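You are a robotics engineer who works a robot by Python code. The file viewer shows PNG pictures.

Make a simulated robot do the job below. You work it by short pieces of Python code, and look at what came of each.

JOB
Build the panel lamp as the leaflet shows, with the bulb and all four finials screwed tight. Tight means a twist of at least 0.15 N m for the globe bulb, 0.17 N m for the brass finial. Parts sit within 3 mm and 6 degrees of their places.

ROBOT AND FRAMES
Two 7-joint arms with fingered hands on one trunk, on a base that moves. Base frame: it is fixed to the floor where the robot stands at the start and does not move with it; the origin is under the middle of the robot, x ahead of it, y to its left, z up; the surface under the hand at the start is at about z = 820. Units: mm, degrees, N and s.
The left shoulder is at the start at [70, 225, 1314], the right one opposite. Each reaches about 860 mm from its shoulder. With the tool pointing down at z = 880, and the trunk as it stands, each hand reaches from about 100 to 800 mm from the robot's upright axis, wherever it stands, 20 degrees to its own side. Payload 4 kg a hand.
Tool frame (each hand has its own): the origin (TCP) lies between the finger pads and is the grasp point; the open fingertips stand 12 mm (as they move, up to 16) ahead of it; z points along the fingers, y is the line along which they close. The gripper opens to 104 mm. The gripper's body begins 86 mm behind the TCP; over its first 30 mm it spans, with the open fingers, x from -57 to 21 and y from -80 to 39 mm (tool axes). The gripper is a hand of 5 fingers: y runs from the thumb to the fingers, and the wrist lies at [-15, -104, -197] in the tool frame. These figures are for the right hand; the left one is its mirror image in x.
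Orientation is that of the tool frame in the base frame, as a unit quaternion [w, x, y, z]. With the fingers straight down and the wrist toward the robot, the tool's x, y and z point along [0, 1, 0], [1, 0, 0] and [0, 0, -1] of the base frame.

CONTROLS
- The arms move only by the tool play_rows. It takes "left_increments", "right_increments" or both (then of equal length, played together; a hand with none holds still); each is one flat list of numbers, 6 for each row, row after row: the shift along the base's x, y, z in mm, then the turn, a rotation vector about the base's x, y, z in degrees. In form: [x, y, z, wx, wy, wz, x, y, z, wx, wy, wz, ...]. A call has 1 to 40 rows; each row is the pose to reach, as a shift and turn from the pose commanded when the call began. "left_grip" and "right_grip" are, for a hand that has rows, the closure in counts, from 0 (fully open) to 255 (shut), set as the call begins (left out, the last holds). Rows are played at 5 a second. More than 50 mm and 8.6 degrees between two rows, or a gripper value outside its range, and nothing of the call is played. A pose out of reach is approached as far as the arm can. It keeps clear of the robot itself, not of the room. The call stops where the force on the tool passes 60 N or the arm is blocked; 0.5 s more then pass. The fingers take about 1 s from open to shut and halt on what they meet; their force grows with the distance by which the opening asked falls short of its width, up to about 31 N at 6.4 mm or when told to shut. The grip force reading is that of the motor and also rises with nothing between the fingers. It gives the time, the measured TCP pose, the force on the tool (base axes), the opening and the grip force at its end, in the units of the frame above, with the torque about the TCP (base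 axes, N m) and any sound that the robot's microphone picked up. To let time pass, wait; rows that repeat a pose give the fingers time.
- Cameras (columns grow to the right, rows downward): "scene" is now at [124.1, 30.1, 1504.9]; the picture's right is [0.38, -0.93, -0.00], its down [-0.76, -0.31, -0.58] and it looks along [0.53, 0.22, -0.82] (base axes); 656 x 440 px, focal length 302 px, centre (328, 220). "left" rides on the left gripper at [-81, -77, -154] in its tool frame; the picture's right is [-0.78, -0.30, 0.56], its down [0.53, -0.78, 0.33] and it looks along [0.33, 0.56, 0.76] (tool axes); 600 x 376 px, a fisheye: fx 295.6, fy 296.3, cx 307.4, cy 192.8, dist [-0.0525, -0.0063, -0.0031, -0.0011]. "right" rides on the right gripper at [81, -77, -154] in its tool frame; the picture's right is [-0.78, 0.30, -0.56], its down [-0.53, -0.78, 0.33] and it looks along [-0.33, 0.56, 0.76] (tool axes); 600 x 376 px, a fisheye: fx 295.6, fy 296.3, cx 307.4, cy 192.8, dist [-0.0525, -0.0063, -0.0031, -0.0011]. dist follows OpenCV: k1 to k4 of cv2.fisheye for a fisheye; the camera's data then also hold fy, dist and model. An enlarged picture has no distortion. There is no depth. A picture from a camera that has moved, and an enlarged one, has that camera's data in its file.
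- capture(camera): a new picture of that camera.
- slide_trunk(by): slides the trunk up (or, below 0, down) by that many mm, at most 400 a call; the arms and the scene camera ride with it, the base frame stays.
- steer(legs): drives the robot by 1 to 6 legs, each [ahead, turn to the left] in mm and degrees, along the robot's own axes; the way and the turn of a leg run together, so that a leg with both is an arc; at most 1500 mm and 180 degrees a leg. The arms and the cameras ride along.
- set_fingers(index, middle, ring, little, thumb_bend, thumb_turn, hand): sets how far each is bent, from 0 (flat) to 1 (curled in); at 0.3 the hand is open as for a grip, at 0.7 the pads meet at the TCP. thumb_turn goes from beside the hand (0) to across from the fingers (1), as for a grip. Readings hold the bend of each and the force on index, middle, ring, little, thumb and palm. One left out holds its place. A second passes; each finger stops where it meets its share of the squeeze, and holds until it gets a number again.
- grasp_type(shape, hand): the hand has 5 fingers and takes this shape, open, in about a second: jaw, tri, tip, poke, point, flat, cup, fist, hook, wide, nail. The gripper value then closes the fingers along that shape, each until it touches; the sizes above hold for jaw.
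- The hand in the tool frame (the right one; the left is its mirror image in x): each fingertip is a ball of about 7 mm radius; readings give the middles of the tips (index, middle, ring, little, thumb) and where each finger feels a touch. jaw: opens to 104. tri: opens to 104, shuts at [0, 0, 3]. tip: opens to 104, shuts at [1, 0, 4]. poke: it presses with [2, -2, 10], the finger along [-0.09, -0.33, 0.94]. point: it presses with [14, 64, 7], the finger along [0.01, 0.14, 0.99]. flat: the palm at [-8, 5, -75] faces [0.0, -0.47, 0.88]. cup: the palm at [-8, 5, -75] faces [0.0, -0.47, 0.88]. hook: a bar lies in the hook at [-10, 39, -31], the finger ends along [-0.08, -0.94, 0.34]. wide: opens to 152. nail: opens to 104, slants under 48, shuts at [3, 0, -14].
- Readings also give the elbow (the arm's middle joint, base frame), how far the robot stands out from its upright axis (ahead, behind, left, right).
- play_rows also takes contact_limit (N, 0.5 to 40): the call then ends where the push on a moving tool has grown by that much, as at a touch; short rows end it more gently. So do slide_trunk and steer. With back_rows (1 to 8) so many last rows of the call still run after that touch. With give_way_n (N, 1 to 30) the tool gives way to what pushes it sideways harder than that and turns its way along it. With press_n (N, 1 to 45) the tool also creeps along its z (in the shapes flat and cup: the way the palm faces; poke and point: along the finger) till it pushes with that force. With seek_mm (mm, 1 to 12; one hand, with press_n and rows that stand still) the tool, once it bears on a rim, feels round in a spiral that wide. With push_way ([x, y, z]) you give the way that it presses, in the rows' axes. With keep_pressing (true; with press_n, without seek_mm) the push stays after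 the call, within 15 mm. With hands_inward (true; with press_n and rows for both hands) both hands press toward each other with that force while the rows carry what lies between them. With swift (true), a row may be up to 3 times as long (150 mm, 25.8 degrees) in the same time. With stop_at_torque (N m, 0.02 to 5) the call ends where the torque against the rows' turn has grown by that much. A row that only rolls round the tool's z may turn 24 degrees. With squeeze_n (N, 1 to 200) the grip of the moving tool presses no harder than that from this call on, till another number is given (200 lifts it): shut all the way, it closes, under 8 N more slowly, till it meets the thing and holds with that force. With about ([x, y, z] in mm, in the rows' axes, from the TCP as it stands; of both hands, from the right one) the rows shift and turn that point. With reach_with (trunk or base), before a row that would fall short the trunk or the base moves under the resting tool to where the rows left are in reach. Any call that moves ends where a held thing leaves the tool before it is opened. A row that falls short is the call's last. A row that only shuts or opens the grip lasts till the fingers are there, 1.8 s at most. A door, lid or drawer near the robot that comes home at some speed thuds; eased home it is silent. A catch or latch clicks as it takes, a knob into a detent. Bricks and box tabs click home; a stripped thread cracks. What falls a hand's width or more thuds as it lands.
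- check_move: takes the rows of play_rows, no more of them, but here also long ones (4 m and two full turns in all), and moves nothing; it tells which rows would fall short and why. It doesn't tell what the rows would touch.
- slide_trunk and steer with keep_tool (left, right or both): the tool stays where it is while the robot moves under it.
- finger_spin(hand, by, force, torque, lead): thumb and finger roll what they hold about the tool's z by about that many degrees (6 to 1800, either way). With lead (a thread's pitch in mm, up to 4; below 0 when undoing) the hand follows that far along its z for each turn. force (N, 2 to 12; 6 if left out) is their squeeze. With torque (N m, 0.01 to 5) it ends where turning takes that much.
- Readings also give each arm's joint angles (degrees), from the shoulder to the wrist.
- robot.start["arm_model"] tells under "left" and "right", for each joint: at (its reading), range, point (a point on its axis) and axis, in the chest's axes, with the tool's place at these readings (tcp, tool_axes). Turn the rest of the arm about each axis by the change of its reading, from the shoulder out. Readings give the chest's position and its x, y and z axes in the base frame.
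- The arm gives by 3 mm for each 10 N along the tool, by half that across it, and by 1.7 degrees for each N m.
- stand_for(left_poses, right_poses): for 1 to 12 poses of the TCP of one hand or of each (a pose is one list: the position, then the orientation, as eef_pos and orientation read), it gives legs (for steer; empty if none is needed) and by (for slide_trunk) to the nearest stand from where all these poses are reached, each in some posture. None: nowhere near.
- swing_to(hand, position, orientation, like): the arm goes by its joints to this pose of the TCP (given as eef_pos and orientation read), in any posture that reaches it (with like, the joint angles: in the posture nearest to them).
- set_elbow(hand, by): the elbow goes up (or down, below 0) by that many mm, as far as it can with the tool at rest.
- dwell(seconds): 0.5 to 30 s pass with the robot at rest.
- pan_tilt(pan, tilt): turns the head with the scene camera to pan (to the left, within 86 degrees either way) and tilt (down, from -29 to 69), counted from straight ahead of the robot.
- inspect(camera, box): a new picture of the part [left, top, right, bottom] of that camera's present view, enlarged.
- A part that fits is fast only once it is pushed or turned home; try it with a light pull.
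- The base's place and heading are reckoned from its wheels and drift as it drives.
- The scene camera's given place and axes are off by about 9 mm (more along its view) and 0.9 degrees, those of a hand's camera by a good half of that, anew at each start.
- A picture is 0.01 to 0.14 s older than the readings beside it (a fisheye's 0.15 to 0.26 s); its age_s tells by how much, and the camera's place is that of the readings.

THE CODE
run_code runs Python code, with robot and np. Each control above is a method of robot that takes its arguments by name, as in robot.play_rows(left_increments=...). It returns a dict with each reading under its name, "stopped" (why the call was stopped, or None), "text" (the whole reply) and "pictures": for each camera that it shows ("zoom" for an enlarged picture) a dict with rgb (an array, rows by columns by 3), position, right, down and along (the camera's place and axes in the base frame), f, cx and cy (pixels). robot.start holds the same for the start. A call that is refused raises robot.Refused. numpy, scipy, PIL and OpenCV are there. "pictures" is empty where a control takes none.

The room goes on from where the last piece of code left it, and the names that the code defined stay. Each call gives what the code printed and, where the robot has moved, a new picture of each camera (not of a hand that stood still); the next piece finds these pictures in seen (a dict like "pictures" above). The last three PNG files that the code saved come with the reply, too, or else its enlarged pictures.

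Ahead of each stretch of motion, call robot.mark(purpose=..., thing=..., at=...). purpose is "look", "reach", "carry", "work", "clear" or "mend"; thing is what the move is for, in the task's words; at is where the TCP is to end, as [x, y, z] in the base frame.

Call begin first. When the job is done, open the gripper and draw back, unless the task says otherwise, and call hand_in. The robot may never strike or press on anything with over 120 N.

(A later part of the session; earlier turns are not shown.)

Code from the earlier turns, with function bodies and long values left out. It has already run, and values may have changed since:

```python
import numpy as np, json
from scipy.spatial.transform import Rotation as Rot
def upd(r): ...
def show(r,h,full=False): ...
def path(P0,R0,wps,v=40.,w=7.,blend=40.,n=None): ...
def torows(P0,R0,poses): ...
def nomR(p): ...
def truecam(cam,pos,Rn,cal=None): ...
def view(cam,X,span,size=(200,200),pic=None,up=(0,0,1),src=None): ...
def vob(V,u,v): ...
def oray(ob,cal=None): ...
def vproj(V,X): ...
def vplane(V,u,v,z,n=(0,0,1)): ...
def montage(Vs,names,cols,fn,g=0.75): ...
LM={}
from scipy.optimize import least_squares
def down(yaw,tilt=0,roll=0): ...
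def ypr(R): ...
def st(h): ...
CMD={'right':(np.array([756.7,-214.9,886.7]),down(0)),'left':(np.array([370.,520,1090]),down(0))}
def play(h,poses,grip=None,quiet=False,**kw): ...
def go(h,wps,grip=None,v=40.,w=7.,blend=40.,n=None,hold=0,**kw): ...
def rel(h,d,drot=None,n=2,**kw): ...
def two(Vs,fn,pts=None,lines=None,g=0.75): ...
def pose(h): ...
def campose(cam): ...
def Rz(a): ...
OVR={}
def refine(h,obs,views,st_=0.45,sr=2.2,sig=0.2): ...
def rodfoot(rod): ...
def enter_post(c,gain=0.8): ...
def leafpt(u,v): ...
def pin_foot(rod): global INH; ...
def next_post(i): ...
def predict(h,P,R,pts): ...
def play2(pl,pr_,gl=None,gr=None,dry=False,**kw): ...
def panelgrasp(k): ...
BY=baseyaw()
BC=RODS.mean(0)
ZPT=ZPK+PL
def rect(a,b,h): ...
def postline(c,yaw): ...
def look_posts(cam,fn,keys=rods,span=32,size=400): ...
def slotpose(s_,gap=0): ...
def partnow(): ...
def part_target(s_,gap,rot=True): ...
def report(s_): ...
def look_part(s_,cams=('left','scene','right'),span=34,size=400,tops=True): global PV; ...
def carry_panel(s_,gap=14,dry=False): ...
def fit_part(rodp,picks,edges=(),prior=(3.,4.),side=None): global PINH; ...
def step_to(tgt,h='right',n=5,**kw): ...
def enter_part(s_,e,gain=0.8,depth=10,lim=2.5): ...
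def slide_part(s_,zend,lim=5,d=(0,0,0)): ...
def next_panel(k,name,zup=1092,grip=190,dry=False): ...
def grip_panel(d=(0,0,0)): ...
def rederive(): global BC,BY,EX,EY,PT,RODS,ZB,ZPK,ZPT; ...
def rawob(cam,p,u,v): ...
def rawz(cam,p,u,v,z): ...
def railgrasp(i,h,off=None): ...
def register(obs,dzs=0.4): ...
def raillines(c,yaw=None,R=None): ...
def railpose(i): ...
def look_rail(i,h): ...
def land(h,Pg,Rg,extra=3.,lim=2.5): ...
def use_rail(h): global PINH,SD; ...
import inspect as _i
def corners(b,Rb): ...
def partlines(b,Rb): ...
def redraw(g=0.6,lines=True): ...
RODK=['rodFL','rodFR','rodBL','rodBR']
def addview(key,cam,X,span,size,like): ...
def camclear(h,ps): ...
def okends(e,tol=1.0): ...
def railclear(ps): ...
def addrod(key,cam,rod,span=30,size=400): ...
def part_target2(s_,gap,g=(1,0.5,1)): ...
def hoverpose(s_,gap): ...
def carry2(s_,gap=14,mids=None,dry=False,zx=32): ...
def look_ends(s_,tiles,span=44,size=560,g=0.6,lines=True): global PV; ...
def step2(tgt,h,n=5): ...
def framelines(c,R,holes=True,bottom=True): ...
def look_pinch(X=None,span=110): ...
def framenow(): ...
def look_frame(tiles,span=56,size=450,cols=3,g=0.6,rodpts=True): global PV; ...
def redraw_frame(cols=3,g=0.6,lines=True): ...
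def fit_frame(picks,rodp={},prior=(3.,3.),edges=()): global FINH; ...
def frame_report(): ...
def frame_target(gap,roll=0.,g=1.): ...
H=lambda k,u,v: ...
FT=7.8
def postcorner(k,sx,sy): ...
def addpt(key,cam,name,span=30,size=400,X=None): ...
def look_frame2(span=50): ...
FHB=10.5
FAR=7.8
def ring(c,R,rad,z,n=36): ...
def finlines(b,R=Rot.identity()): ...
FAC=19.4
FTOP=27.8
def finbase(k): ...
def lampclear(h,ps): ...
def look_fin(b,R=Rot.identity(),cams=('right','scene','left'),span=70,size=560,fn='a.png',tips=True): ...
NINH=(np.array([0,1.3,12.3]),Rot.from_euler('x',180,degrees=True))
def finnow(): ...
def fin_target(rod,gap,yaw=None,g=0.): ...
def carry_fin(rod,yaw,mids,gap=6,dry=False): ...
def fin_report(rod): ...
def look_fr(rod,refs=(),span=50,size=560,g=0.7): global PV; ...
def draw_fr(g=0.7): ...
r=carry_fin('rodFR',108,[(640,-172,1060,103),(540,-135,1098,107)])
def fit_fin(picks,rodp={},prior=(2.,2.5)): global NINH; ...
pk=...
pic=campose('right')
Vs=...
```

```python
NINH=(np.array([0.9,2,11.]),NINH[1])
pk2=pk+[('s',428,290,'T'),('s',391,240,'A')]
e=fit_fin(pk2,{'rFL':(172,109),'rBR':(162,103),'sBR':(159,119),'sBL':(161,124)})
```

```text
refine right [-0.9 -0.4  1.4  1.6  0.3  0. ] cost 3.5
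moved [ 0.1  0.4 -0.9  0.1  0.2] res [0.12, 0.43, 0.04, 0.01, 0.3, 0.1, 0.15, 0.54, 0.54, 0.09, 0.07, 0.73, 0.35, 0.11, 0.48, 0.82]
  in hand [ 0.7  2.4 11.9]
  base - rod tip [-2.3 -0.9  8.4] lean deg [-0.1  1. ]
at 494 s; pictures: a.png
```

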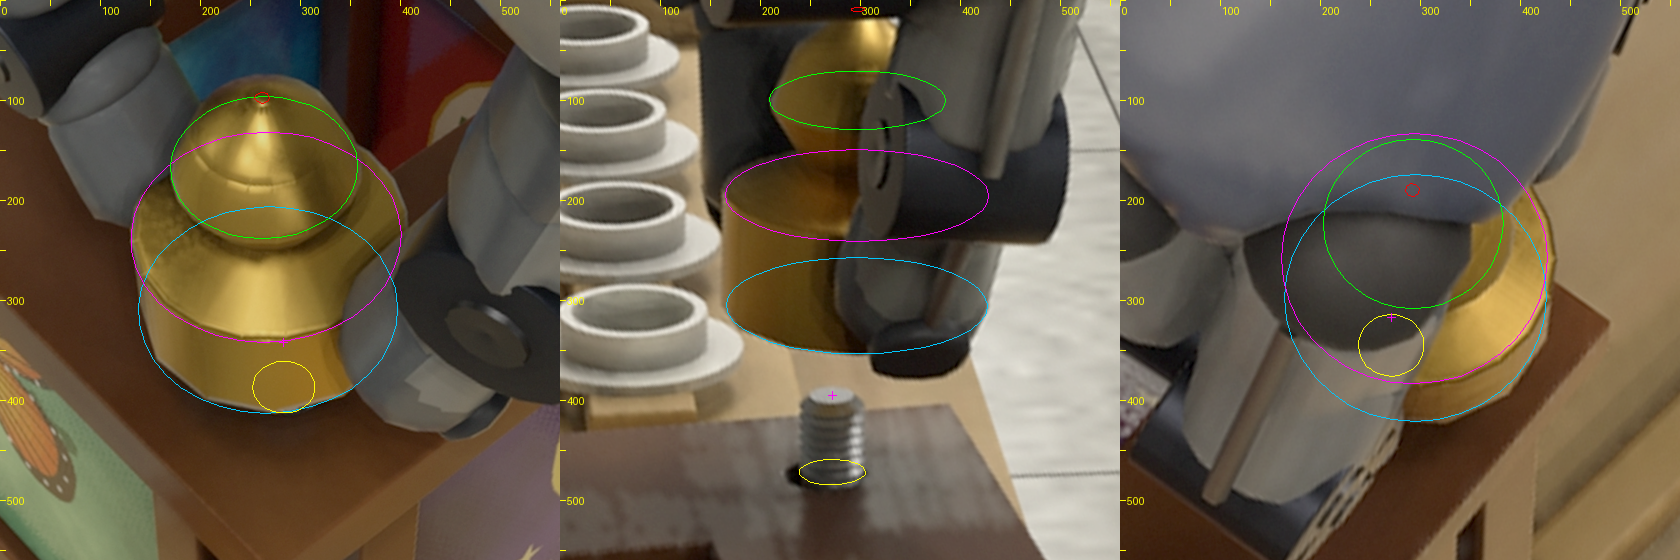

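```python
FR_=11.9
exec(_i.getsource(fit_fin).replace("'B':(11.6,0),'T':(11.65,FHB)","'B':(11.75,0),'T':(11.85,FHB)"))
r=step2(fin_target('rodFR',2.0),'right')
look_fr('rodFR',refs=('rFL','rBR','lFL'))
```

```text
t 495.1 stopped: None
  eef_pos [458.6, -108.8, 1073.6] | contact_force [-0.3, 0.0, -0.6] | wrist_torque [0.0, 0.0, 0.03] | opening 20.1 | grasp_force 9.0 | finger forces [7.1, 0.0, 0.1, 0.0, 6.9, 0.1] | joint angles [57.9, 58.0, -93.4, 131.8, 80.0, -48.7, -41.0]
   ["right joints allow a turn about the tool's z of: [40.0, -200.0]"]
  pose right [ 459.2 -108.7 1073.5] yaw,tilt,roll [107.77, -0.13, -0.19] tips [[0.2, 17.4, 4.0], [-7.6, -2.8, -59.6], [-0.3, -14.9, 3.2]]
  base - rod tip [0.4 0.2 1.4] lean deg [-0.1  1.1]
at 495 s; pictures: scene, right, a.png, b.png
```

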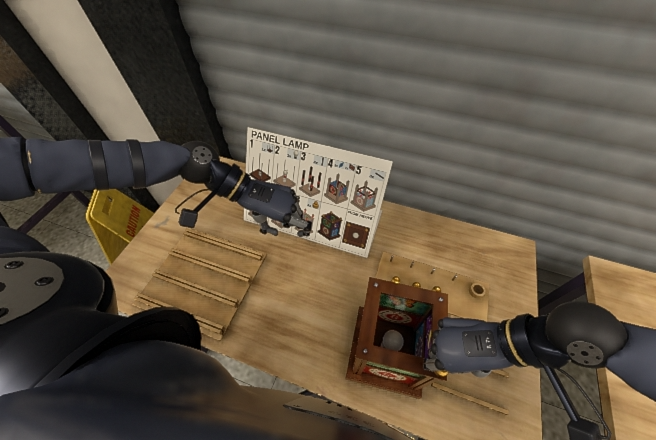

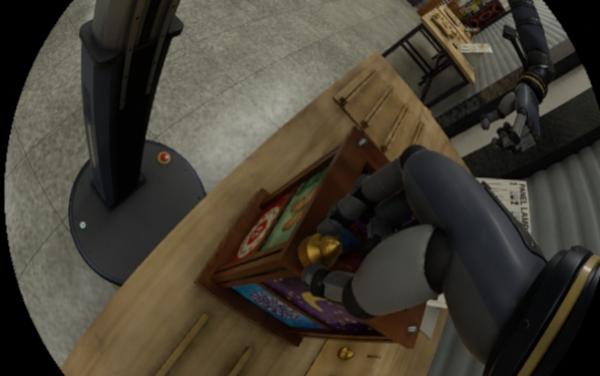

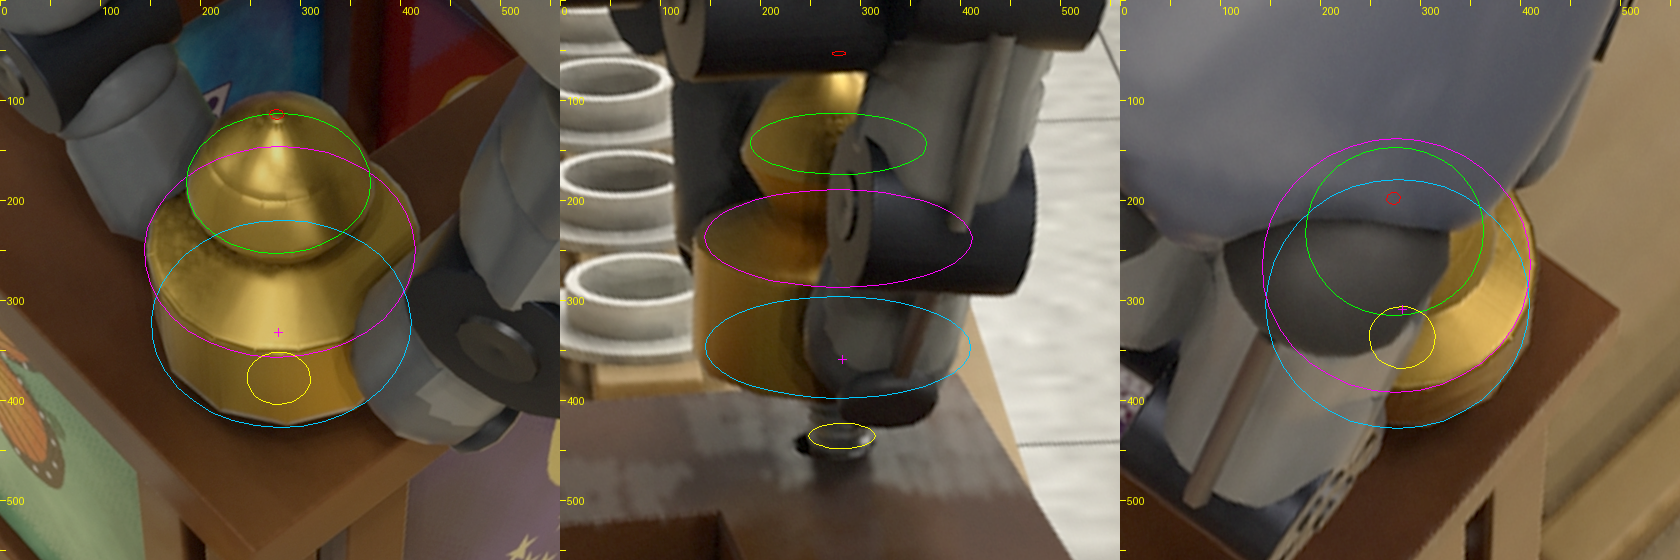

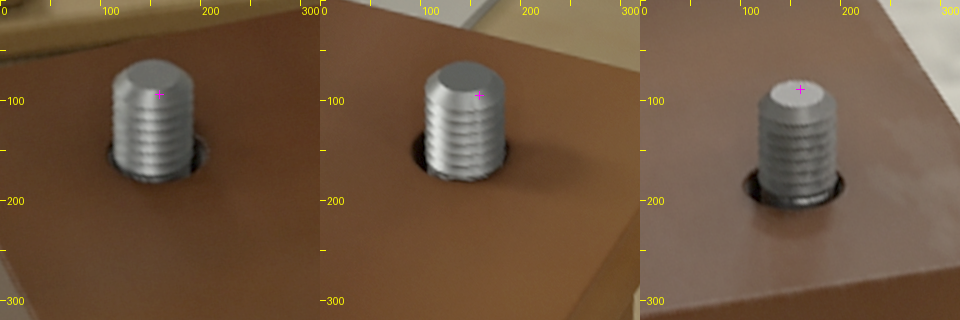

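```python
pk=[('r',290,424,'B'),('r',275,351,'T'),('r',146,250,'T'),('r',420,235,'T'),('r',186,180,'A'),('r',373,180,'A'),('r',173,380,'B'),('r',277,111,'X'),
 ('l',135,247,'T'),('l',136,352,'B'),('l',220,392,'B'),('l',182,150,'A'),('s',418,265,'T'),('s',310,421,'B'),('s',310,385,'T')]
e=fit_fin(pk,{'rFL':(153,75),'rBR':(144,76),'lFL':(157,93)},prior=(1.5,1.5))
```

```text
refine left [-0.2 -0.1  0.1 -0.3  0.2 -0.3] cost 0.1
refine right [ 0.1 -1.1 -1.1 -0.3  1.5 -1.8] cost 3.0
moved [ 0.2 -0.   0.5 -0.1 -0.1] res [0.12, 0.19, 0.03, 0.38, 0.15, 0.07, 0.33, 0.09, 0.39, 0.44, 0.57, 0.2, 0.13, 0.33, 0.32]
  in hand [ 0.6  2.3 11.4]
  base - rod tip [ 0.6 -0.9  0.8] lean deg [-0.1  1.3]
at 495 s; pictures: a.png
```

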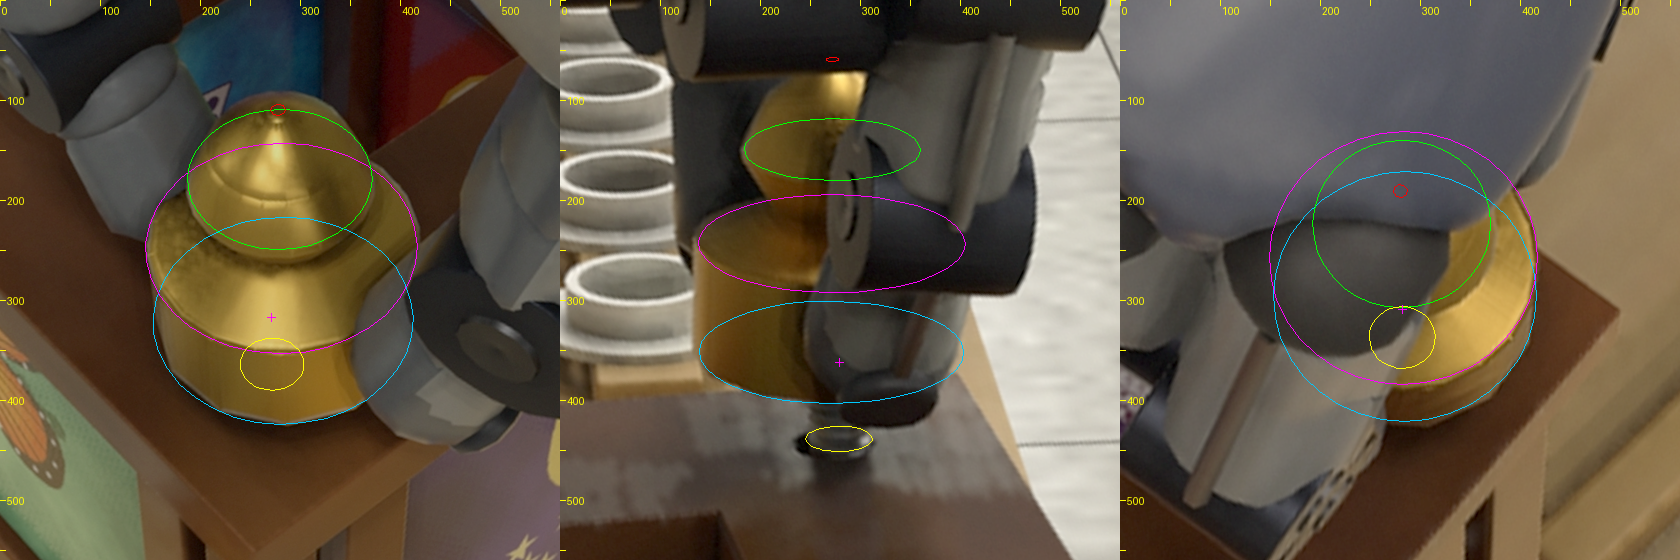

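```python
def seat_fin(e,gain=0.8,depth=5.5,lim=3):
    P,R=CMD['right'];d=-np.array([e[0],e[1],0])*gain
    zs=np.arange(0.8,e[2]+depth+0.1,1.1)
    r=play('right',[(P+d*min(1,(k+1)/2)+[0,0,-z],R) for k,z in enumerate(zs)],contact_limit=lim);return r
r=seat_fin(e);print(r.get('right_touch'),r['text'][-200:] if 'sound' in r['text'] else '')
look_fr('rodFR',refs=('rFL','rBR','lFL'))
```

```text
t 497.0 stopped: stopped in row 6 (right hand): the force on the tool changed by as much as was asked; the commanded pose now lies on the row's line, as far along as the tool got
  eef_pos [459.5, -109.1, 1068.0] | contact_force [-0.6, -0.3, 0.2] | wrist_torque [0.0, 0.0, -0.01] | opening 20.3 | grasp_force 8.7 | finger forces [7.5, 0.1, 0.0, 0.0, 7.4, 0.1] | joint angles [57.4, 57.7, -93.6, 131.2, 79.6, -48.4, -41.3]
   ["right joints allow a turn about the tool's z of: [40.0, -200.0]", "stopped in row 6 (right hand): the force on the tool changed by as much as was asked; the commanded pose now lies on the row's line, as far along as the tool got"]
  pose right [ 458.7 -108.6 1068.3] yaw,tilt,roll [107.81, -0.1, -0.17] tips [[0.2, 17.4, 4.0], [-7.6, -2.8, -59.6], [-0.3, -14.9, 3.2]]
[[0.9, 13.2, 3.1], None, None, None, [0.8, -9.8, 2.2]] 
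  base - rod tip [ 0.1  0.3 -3.3] lean deg [-0.2  1.3]
at 497 s; pictures: scene, right, a.png, b.png
```

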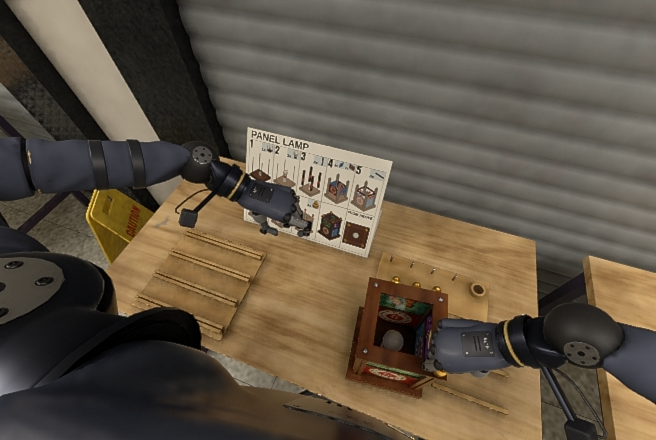

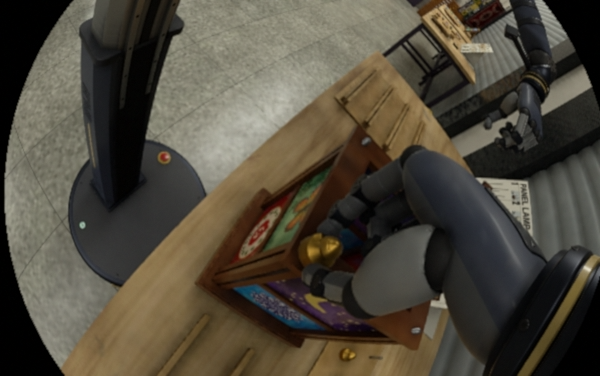

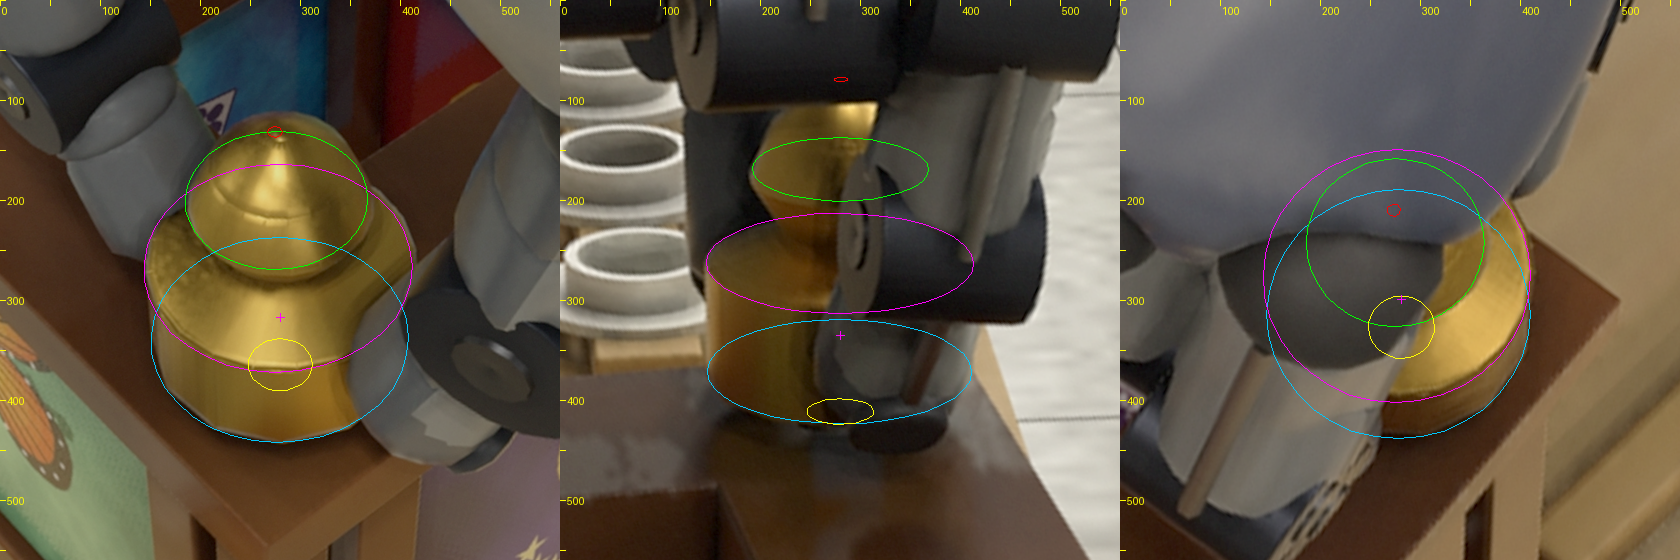

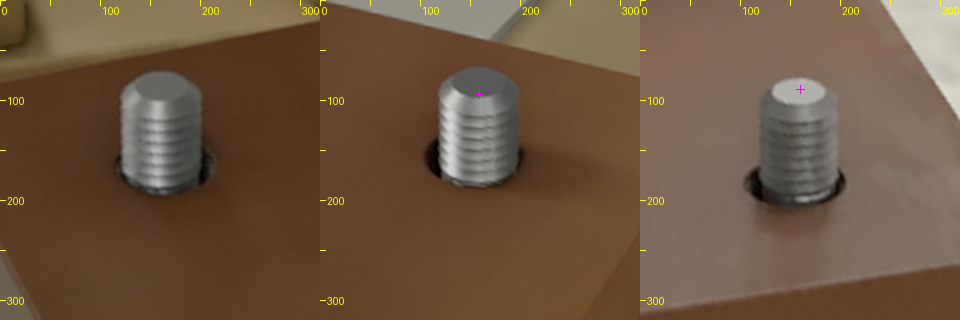

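```python
robot.mark(purpose='work',thing='brass finial',at=(LM['rodFR']+[0,0,4.5]).tolist())
r=upd(robot.finger_spin(hand='right',by=720,force=6,torque=0.08,lead=1));CMD['right']=pose('right')
show(r,'right');st('right');print(r['text'][:700])
def look_seat(rod,gap=0,span=44,size=560):
    b=LM[rod]+[0,0,-7.5+gap];Vs=[view(c,LM[rod]+[0,0,3],span,(size,size)) for c in ('right','left','scene')]
    two(Vs,'a.png',lines=finlines(b),pts=[LM[rod]],g=0.7);return Vs
Vs=look_seat('rodFR',2)
```

```text
t 531.1 stopped: None
  eef_pos [459.1, -107.3, 1066.3] | contact_force [-0.7, 0.0, -0.3] | wrist_torque [-0.03, 0.03, 0.0] | opening 23.5 | grasp_force 0.1 | finger forces [0.1, 0.0, 0.0, 0.1, 0.0, 0.0] | joint angles [57.1, 57.6, -93.7, 131.0, 79.3, -48.2, -41.5]
   ['fingers rolled: 724.0', 'strokes: 17']
  pose right [ 458.9 -106.6 1066.3] yaw,tilt,roll [107.78, -0.07, -0.2] tips [[7.2, 20.0, 4.1], [-7.6, -3.6, -50.8], [-7.0, -17.7, 2.4]]
t: 531.1
left_eef_pos: [575.8, 239.0, 1103.9]
left_orientation: [0.129, 0.988, 0.088, 0.013]
left_contact_force: [-0.4, 0.5, 0.7]
left_wrist_torque: [0.0, 0.01, -0.01]
left_opening: 43.8
left_grasp_force: 0.1
left_shape: nail
left_bend: [0.62, 0.93, 0.95, 0.96, 0.4, 1.0]
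left_finger forces: [0.0, 0.0, 0.1, 0.0, 0.0, 0.0]
left_fingertips: [[-2.0, 29.2, -14.4], [8.8, -3.9, -47.3], [24.9, -7.1, -55.3], [36.3, -9.7, -61.3], [-1.0, -29.8, -14.5]]
left_joint angles: [58.9, 79.7, -88.5, 113.1, 130.9, -38.6, -81.8]
left_elbow: [329.4, 545.5, 1402.5]
right_eef_pos: [459.1, -107.3, 1066.3]
right_orientation: [0.002, -0.154, 0.988, -0.001]
right_contact_force: [-0.7, 0.0, -0.3]
right_wrist_torque: [-0.
at 531 s; pictures: scene, right, a.png
```

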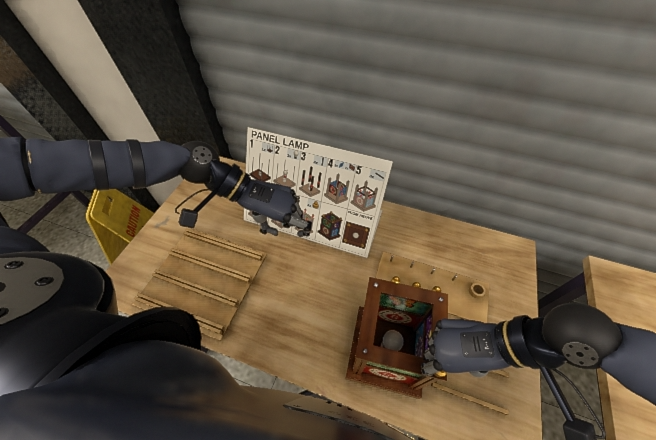

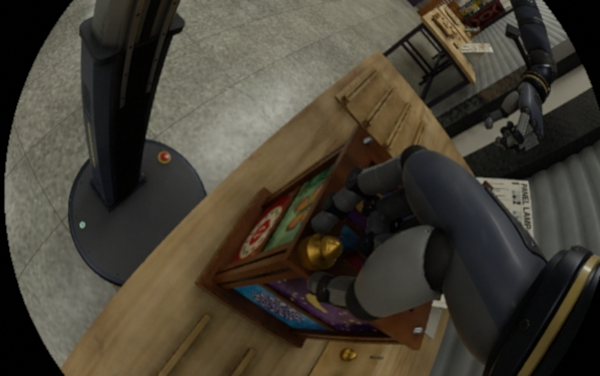

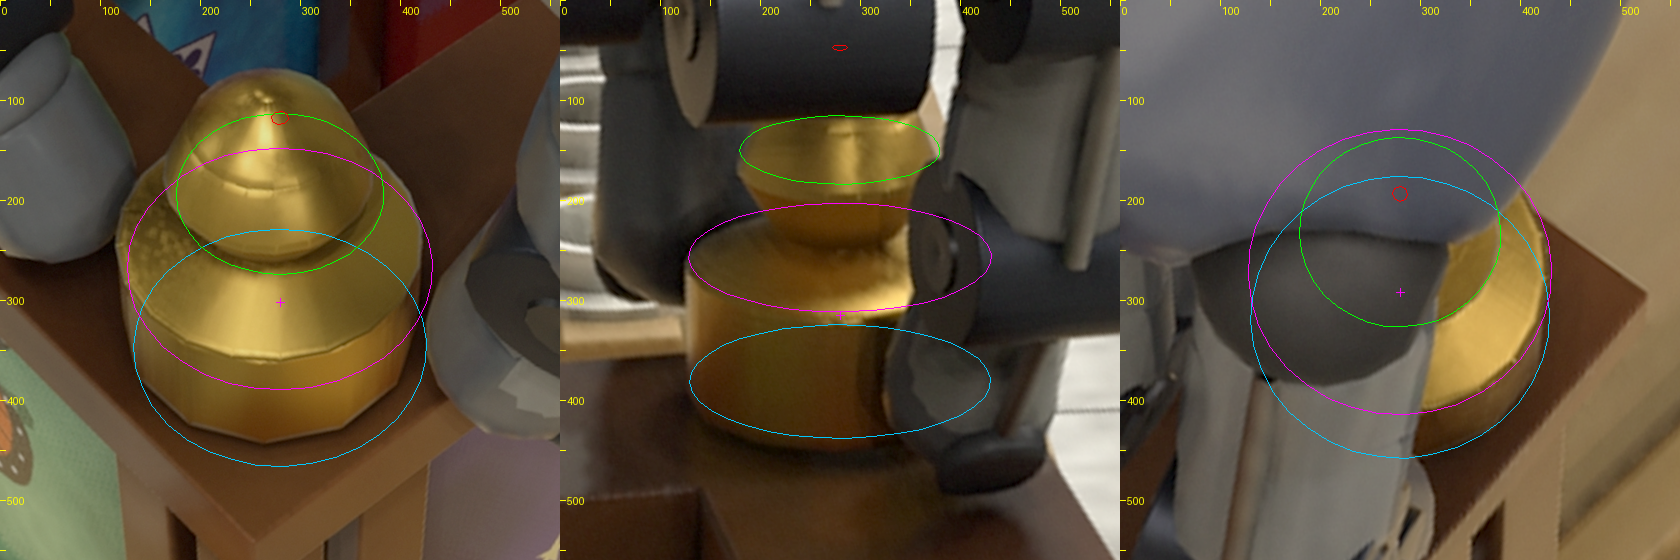

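```python
def tail(r): 
    t=r['text'].split('\n');print([l for l in t if not l.startswith(('left_','right_','t:','trunk','robot x','stands','chest','head'))])
r=upd(robot.finger_spin(hand='right',by=800,force=6,torque=0.08,lead=1));CMD['right']=pose('right')
show(r,'right');st('right');tail(r)
Vs=look_seat('rodFR',0)
```

```text
t 578.7 stopped: the twist at the wrist rose to the torque asked for
  eef_pos [460.1, -106.7, 1065.6] | contact_force [0.0, -0.7, 0.7] | wrist_torque [0.04, -0.01, 0.02] | opening 25.9 | grasp_force 0.0 | finger forces [0.1, 0.0, 0.1, 0.0, 0.4, 0.0] | joint angles [71.9, 13.8, -110.9, 120.0, 83.4, -108.4, -141.7]
   ['fingers rolled: 467.0', 'strokes: 13', 'stopped: the twist at the wrist rose to the torque asked for']
  pose right [ 459.5 -106.5 1065.2] yaw,tilt,roll [-104.18, -0.02, 0.57] tips [[0.4, 18.4, 4.1], [-8.5, -1.6, -59.9], [-1.9, -20.3, 2.3]]
['fingers rolled: 467.0', 'strokes: 13', 'stopped: the twist at the wrist rose to the torque asked for']
at 579 s; pictures: scene, right, a.png
```

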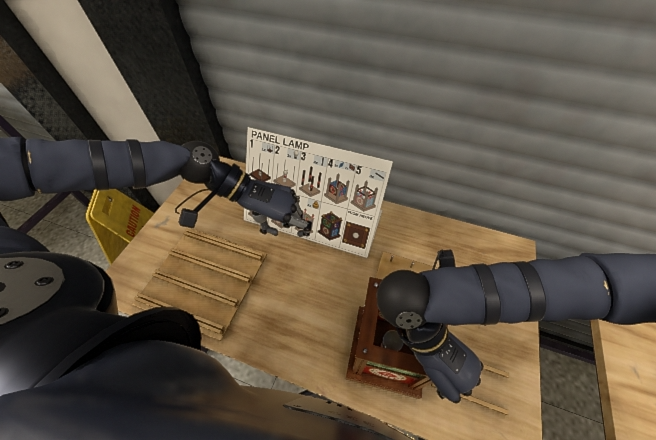

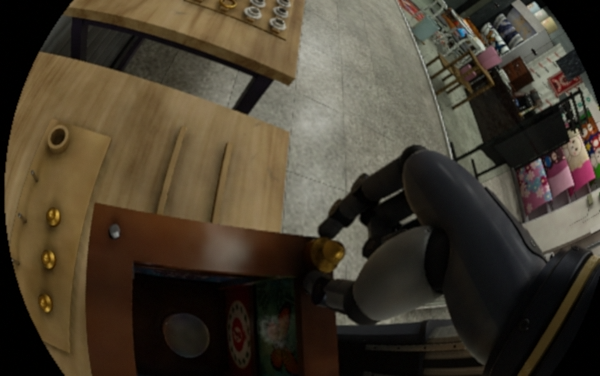

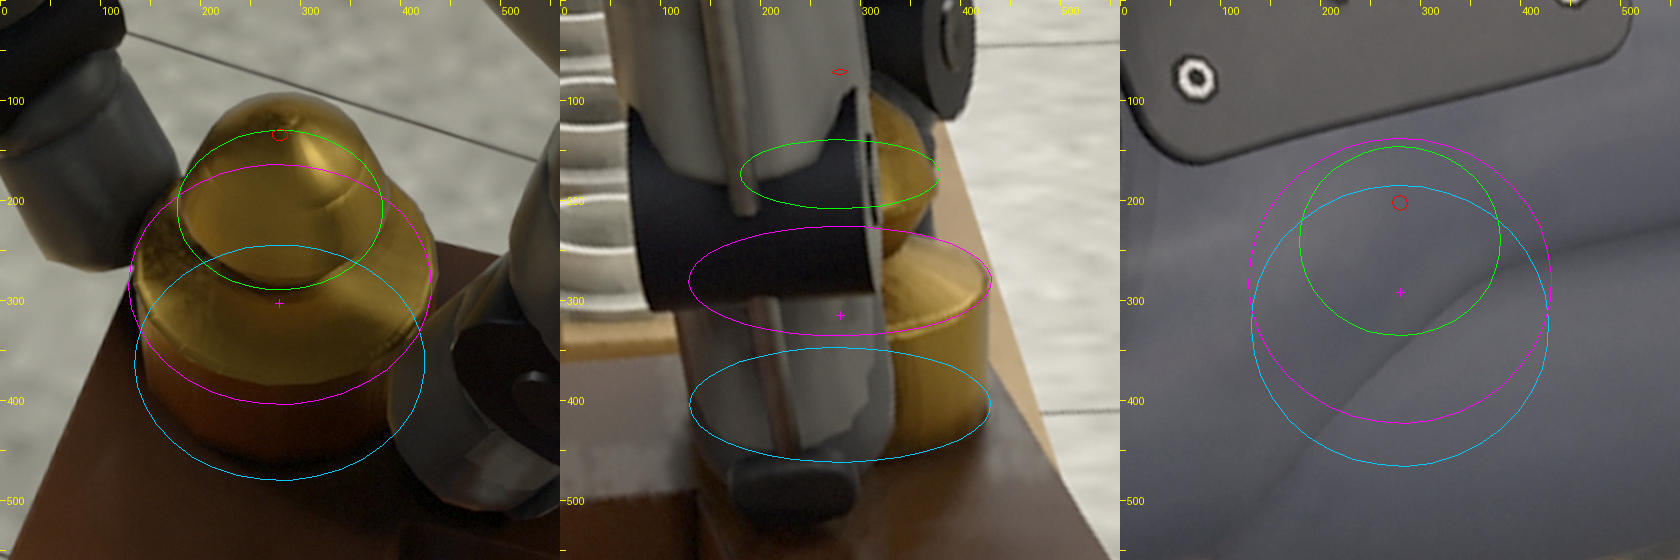

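```python
def tz(r): return r['right_wrist_torque'][2]
def tighten(rod,deg=60,step=2.5,lim=0.2,dry=False):
    P,R=CMD['right'];n=int(deg/step);ps=[(P,Rz(-step*(k+1))*R) for k in range(n)]
    c=robot.check_move(right_increments=torows(P,R,ps))['text']
    if 'every row is in reach' not in c: print(c);return None
    if dry: return None
    y0=ypr(pose('right')[1])[0];r=play('right',ps,stop_at_torque=lim)
    print('turned',round((y0-ypr(pose('right')[1])[0])%360,1),'torque z',tz(r));tail(r);return r
r=rel('right',[0,0,0.3],n=2,hold=2,grip=255,squeeze_n=18);print(r['right_fingertips'],r.get('right_touch'))
f=r['right_finger forces']
if f[0]>10 and f[4]>10: r=tighten('rodFR')
print(r['right_fingertips'],r.get('right_touch'))
Vs=look_seat('rodFR',0)
```

```text
t 580.6 stopped: None
  eef_pos [459.9, -106.7, 1065.5] | contact_force [-0.6, -0.3, -0.1] | wrist_torque [-0.04, 0.04, -0.01] | opening 13.8 | grasp_force 18.0 | finger forces [15.9, 0.1, 0.0, 0.0, 15.0, 0.1] | joint angles [75.0, 12.5, -113.6, 120.0, 85.5, -105.1, -141.3]
   ["right joints allow a turn about the tool's z of: [190.0, -60.0]"]
  pose right [ 459.3 -106.5 1065.1] yaw,tilt,roll [-104.19, 0.1, 0.56] tips [[1.3, 11.8, 2.0], [-7.6, -3.2, -56.8], [0.1, -13.1, 2.5]]
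[[1.3, 11.8, 2.0], [-7.6, -3.2, -56.8], [-25.0, -6.1, -64.6], [-36.5, -6.9, -69.4], [0.1, -13.1, 2.5]] [[1.7, 11.9, 3.7], None, None, None, [-0.1, -11.0, 2.4]]
t 585.6 stopped: stopped in row 19 (right hand): the held thing left the tool; the commanded pose is now the measured one
  eef_pos [460.9, -106.7, 1065.8] | contact_force [0.4, 0.4, -0.3] | wrist_torque [0.02, 0.04, 0.0] | opening 0.0 | grasp_force 17.7 | finger forces [0.0, 0.0, 0.0, 0.0, 0.0, 0.0] | joint angles [74.4, 21.9, -108.3, 114.6, 98.6, -92.9, -118.8]
   ["right joints allow a turn about the tool's z of: [150.0, -100.0]", 'stopped in row 19 (right hand): the held thing left the tool; the commanded pose is now the measured one']
  pose right [ 459.8 -107.  1066.1] yaw,tilt,roll [-146.2, -0.14, 0.57] tips [[3.8, -9.3, -2.4], [-8.5, -2.4, -54.6], [-3.7, 6.4, -2.5]]
turned 42.0 torque z 0.0
["right joints allow a turn about the tool's z of: [150.0, -100.0]", 'stopped in row 19 (right hand): the held thing left the tool; the commanded pose is now the measured one']
[[3.8, -9.3, -2.4], [-8.5, -2.4, -54.6], [-25.0, -6.1, -64.6], [-36.5, -6.9, -69.4], [-3.7, 6.4, -2.5]] None
at 586 s; pictures: scene, right, a.png
```

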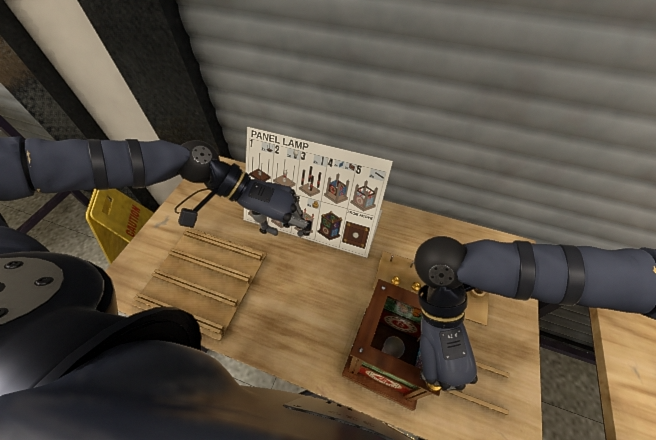

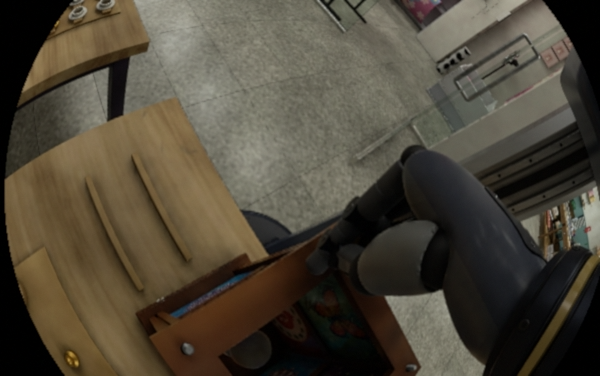

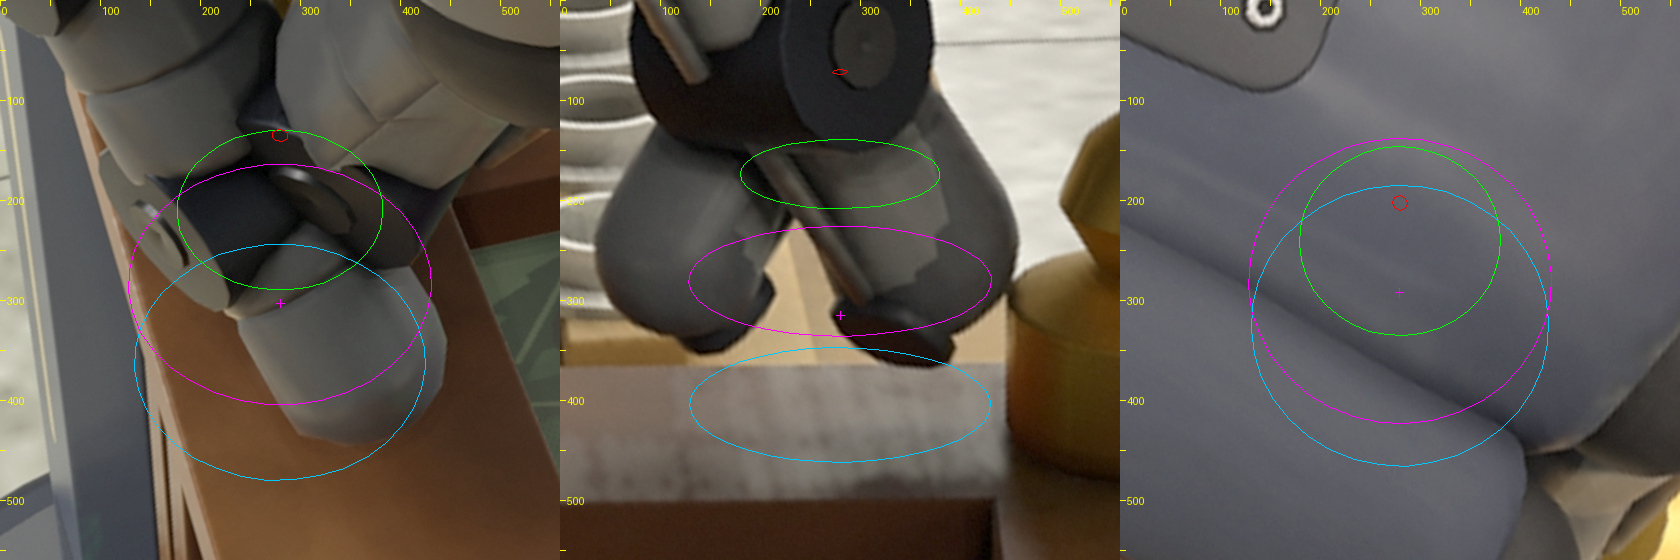

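```python
Vs=[view('scene',np.r_[BC[:2],1000],330,(800,800)),view('left',np.r_[BC[:2],960],380,(800,800))]
two(Vs,'a.png',lines=framelines(np.r_[BC[:2],ZPT+FT],Rz(BY)),pts=[LM[k] for k in RODK],g=0.65)
VL=Vs
```

```text
at 586 s; pictures: a.png
```

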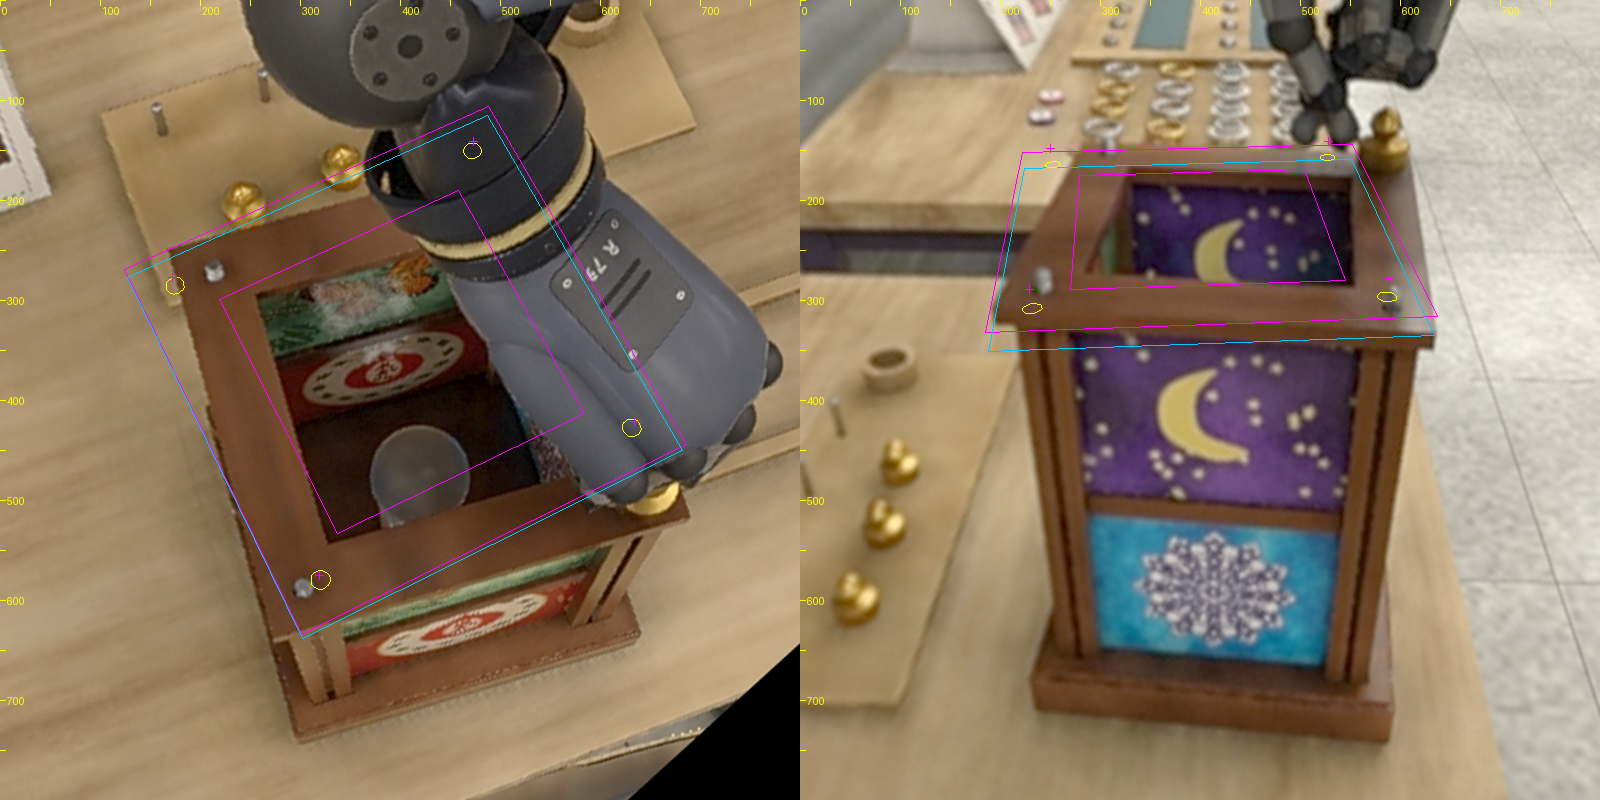

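```python
g={'rodFL':vplane(VL[0],302,587,1060.2),'rodBL':vplane(VL[0],213,266,1060.2)};print(g)
a=np.array(g['rodFL']).ravel();b=np.array(g['rodBL']).ravel();yaw=np.degrees(np.arctan2(*(b-a)[[1,0]]));print(yaw,np.linalg.norm(b-a))
G={'rodFL':a,'rodBL':b,'rodFR':a+Rz(yaw).apply([0,-130,0]),'rodBR':b+Rz(yaw).apply([0,-130,0])}
tiles=[('scene','rodFL'),('scene','rodBL'),('left','rodFL'),('left','rodBL'),('left','rodBR'),('right','rodBR'),('right','rodFL'),('scene','rodFR')]
TV=[view(c,G[k],30,(360,360)) for c,k in tiles];M=montage(TV,[c+k for c,k in tiles],4,'a.png')
```

```text
{'rodFL': array([ 434. ,   28.7, 1060.2]), 'rodBL': array([ 564.7,   26.4, 1060.2])}
-0.9975507538880083 130.67111713704324
at 586 s; pictures: a.png
```

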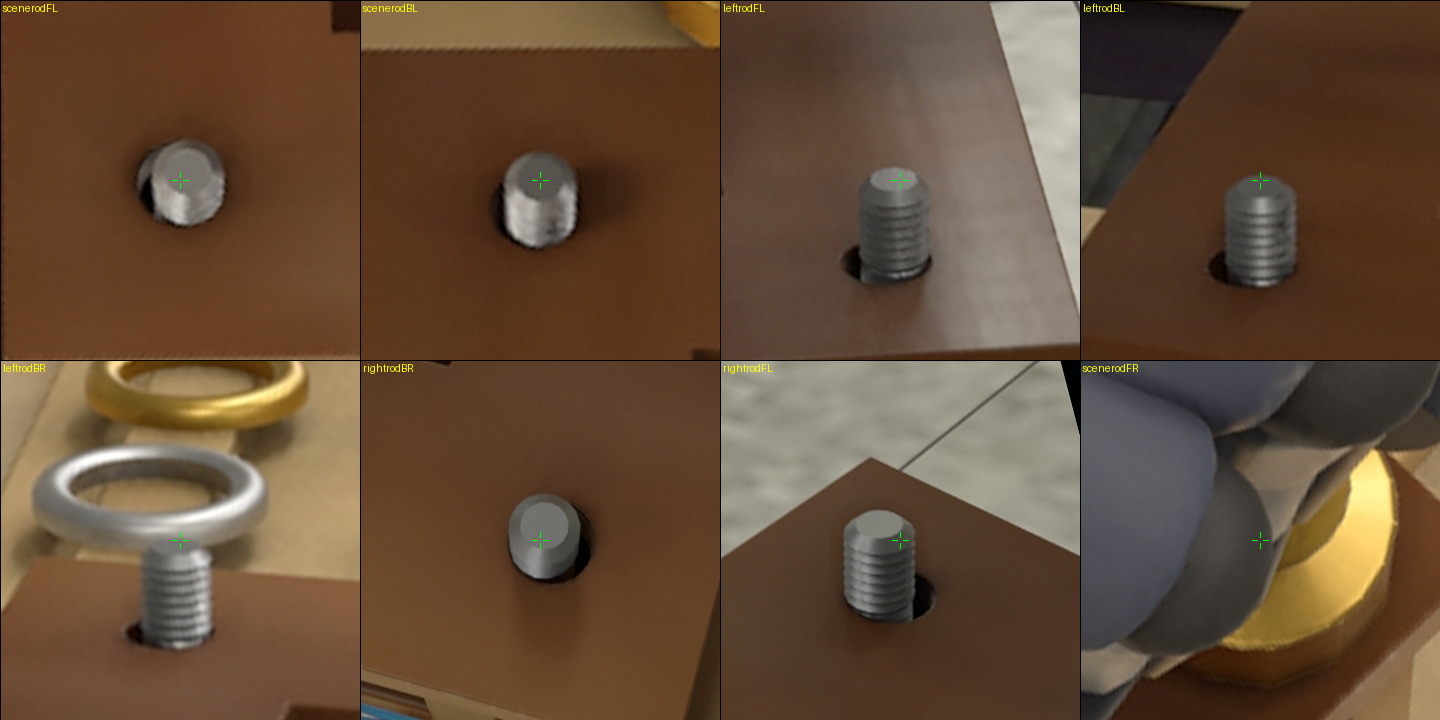

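```python
def set_lamp(obs):
    """obs: [(V,u,v,rodname)] from the scene camera; refit the lamp's place on the table"""
    X0=np.array([LM[k] for k in RODK]);c=X0.mean(0)
    def T(x,X): return Rz(x[2]).apply(X-c)+c+[x[0],x[1],0]
    def f(x):
        e=[]
        for V,u,v,k in obs:
            o,d=oray(vob(V,u,v));w=T(x,LM[k])-o;e.append(w-d*(w@d))
        return np.concatenate(e)
    s=least_squares(f,np.zeros(3));print('lamp moved',s.x.round(2),'res',np.abs(f(s.x)).max().round(2))
    for k in RODK+['sock']: LM[k]=T(s.x,LM[k])
    rederive()
LAMP0=(BC.copy(),BY)
set_lamp([(TV[0],189,172,'rodFL'),(TV[1],181,177,'rodBL')]);print({k:LM[k] for k in RODK})
P,R=CMD['right'];Pg=finbase('fin2')+[0,0,12.6];Rg=down(78)
P1=P+[0,0,42]
wp=[(np.array([560,-125,1112.]),down(150)),(np.array([690,-122,1060.]),down(90)),(Pg+[0,0,110],Rg),(Pg+[0,0,8],Rg)]
ps2=path(P1,R,wp,v=36,w=7.8,blend=20)
print(robot.check_move(right_increments=torows(P,R,[(P1,R)]+ps2))['text'],lampclear('right',ps2),len(ps2))
print(' | '.join(str(p.round(0).tolist())+' %d'%ypr(r_)[0] for p,r_ in ps2))
```

```text
lamp moved [-11.9  -5.8 -10. ] res 0.05
-0.6796460430854379 [ 499.1  -37.9 1060.2]
{'rodFL': array([ 434.7,   27.9, 1060.2]), 'rodFR': array([ 433.2, -102.1, 1060.2]), 'rodBL': array([ 564.9,   26.3, 1060.2]), 'rodBR': array([ 563.4, -103.6, 1060.2])}
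every row is in reach
right fingertips at the last pose, as now bent (base frame): [[707.0, -121.0, 849.0], [721.0, -117.0, 902.0], [736.0, -124.0, 911.0], [746.0, -128.0, 916.0], [718.0, -107.0, 849.0]] 37.7 24
[464.0, -108.0, 1108.0] -148 | [474.0, -110.0, 1109.0] -155 | [486.0, -112.0, 1109.0] -163 | [498.0, -114.0, 1110.0] -170 | [510.0, -116.0, 1110.0] -178 | [522.0, -118.0, 1111.0] 174 | [534.0, -120.0, 1111.0] 166 | [546.0, -122.0, 1111.0] 158 | [558.0, -124.0, 1111.0] 151 | [573.0, -125.0, 1107.0] 143 | [590.0, -124.0, 1100.0] 136 | [606.0, -124.0, 1093.0] 128 | [623.0, -124.0, 1087.0] 121 | [639.0, -123.0, 1080.0] 113 | [656.0, -123.0, 1074.0] 105 | [672.0, -122.0, 1067.0] 98 | [687.0, -122.0, 1057.0] 91 | [696.0, -120.0, 1029.0] 86 | [703.0, -117.0, 995.0] 82 | [710.0, -115.0, 961.0] 79 | [713.0, -114.0, 926.0] 78 | [713.0, -114.0, 891.0] 78 | [713.0, -114.0, 859.0] 78 | [713.0, -114.0, 848.0] 78
at 586 s; pictures: scene
```

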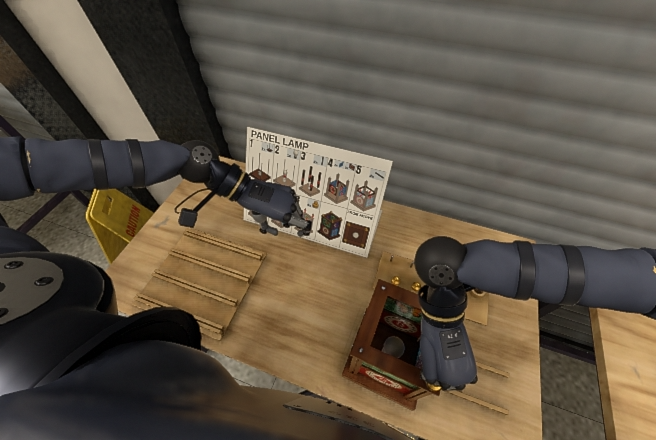

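```python
robot.mark(purpose='mend',thing='brass finial',at=P1.tolist())
r=go('right',[(P1,R)],n=3)
robot.mark(purpose='reach',thing='brass finial',at=Pg.tolist())
r=play('right',ps2,grip=160);print(r['right_fingertips'])
Vs=look_fin(finbase('fin2'))
Vs2=[view('left',LM['rodFR']+[0,0,3],50,(500,500)),view('scene',LM['rodFR']+[0,0,3],50,(500,500))];two(Vs2,'b.png',lines=finlines(LM['rodFR']-[0,0,7.5]),g=0.7)
```

```text
t 586.7 stopped: None
  eef_pos [460.3, -106.6, 1104.8] | contact_force [0.0, 0.4, -0.1] | wrist_torque [0.0, 0.0, 0.02] | opening 0.0 | grasp_force 18.0 | finger forces [0.0, 0.0, 0.1, 0.0, 0.0, 0.1] | joint angles [78.0, 23.0, -104.6, 118.5, 103.6, -95.8, -116.3]
   ["right joints allow a turn about the tool's z of: [130.0, -100.0]"]
  pose right [ 460.4 -107.1 1105.8] yaw,tilt,roll [-146.19, -0.22, 0.67] tips [[4.0, -9.3, -2.5], [-9.3, -1.8, -56.8], [-4.3, 7.5, -1.3]]
t 591.9 stopped: None
  eef_pos [712.9, -114.0, 846.0] | contact_force [0.7, -0.8, 0.0] | wrist_torque [-0.02, 0.0, -0.03] | opening 40.2 | grasp_force 0.0 | finger forces [0.0, 0.1, 0.0, 0.0, 0.0, 0.1] | joint angles [48.0, 24.0, -89.6, 50.8, 115.2, -34.6, -79.6]
   ["right joints allow a turn about the tool's z of: [10.0, -30.0]"]
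  pose right [ 712.7 -113.4  846.3] yaw,tilt,roll [78.18, 0.12, -0.26] tips [[-0.1, 26.9, 3.1], [-9.5, -4.3, -46.6], [0.5, -27.0, 3.0]]
[[-0.1, 26.9, 3.1], [-9.5, -4.3, -46.6], [-25.0, -7.2, -56.0], [-36.4, -7.7, -61.5], [0.5, -27.0, 3.0]]
at 592 s; pictures: scene, right, a.png, b.png
```

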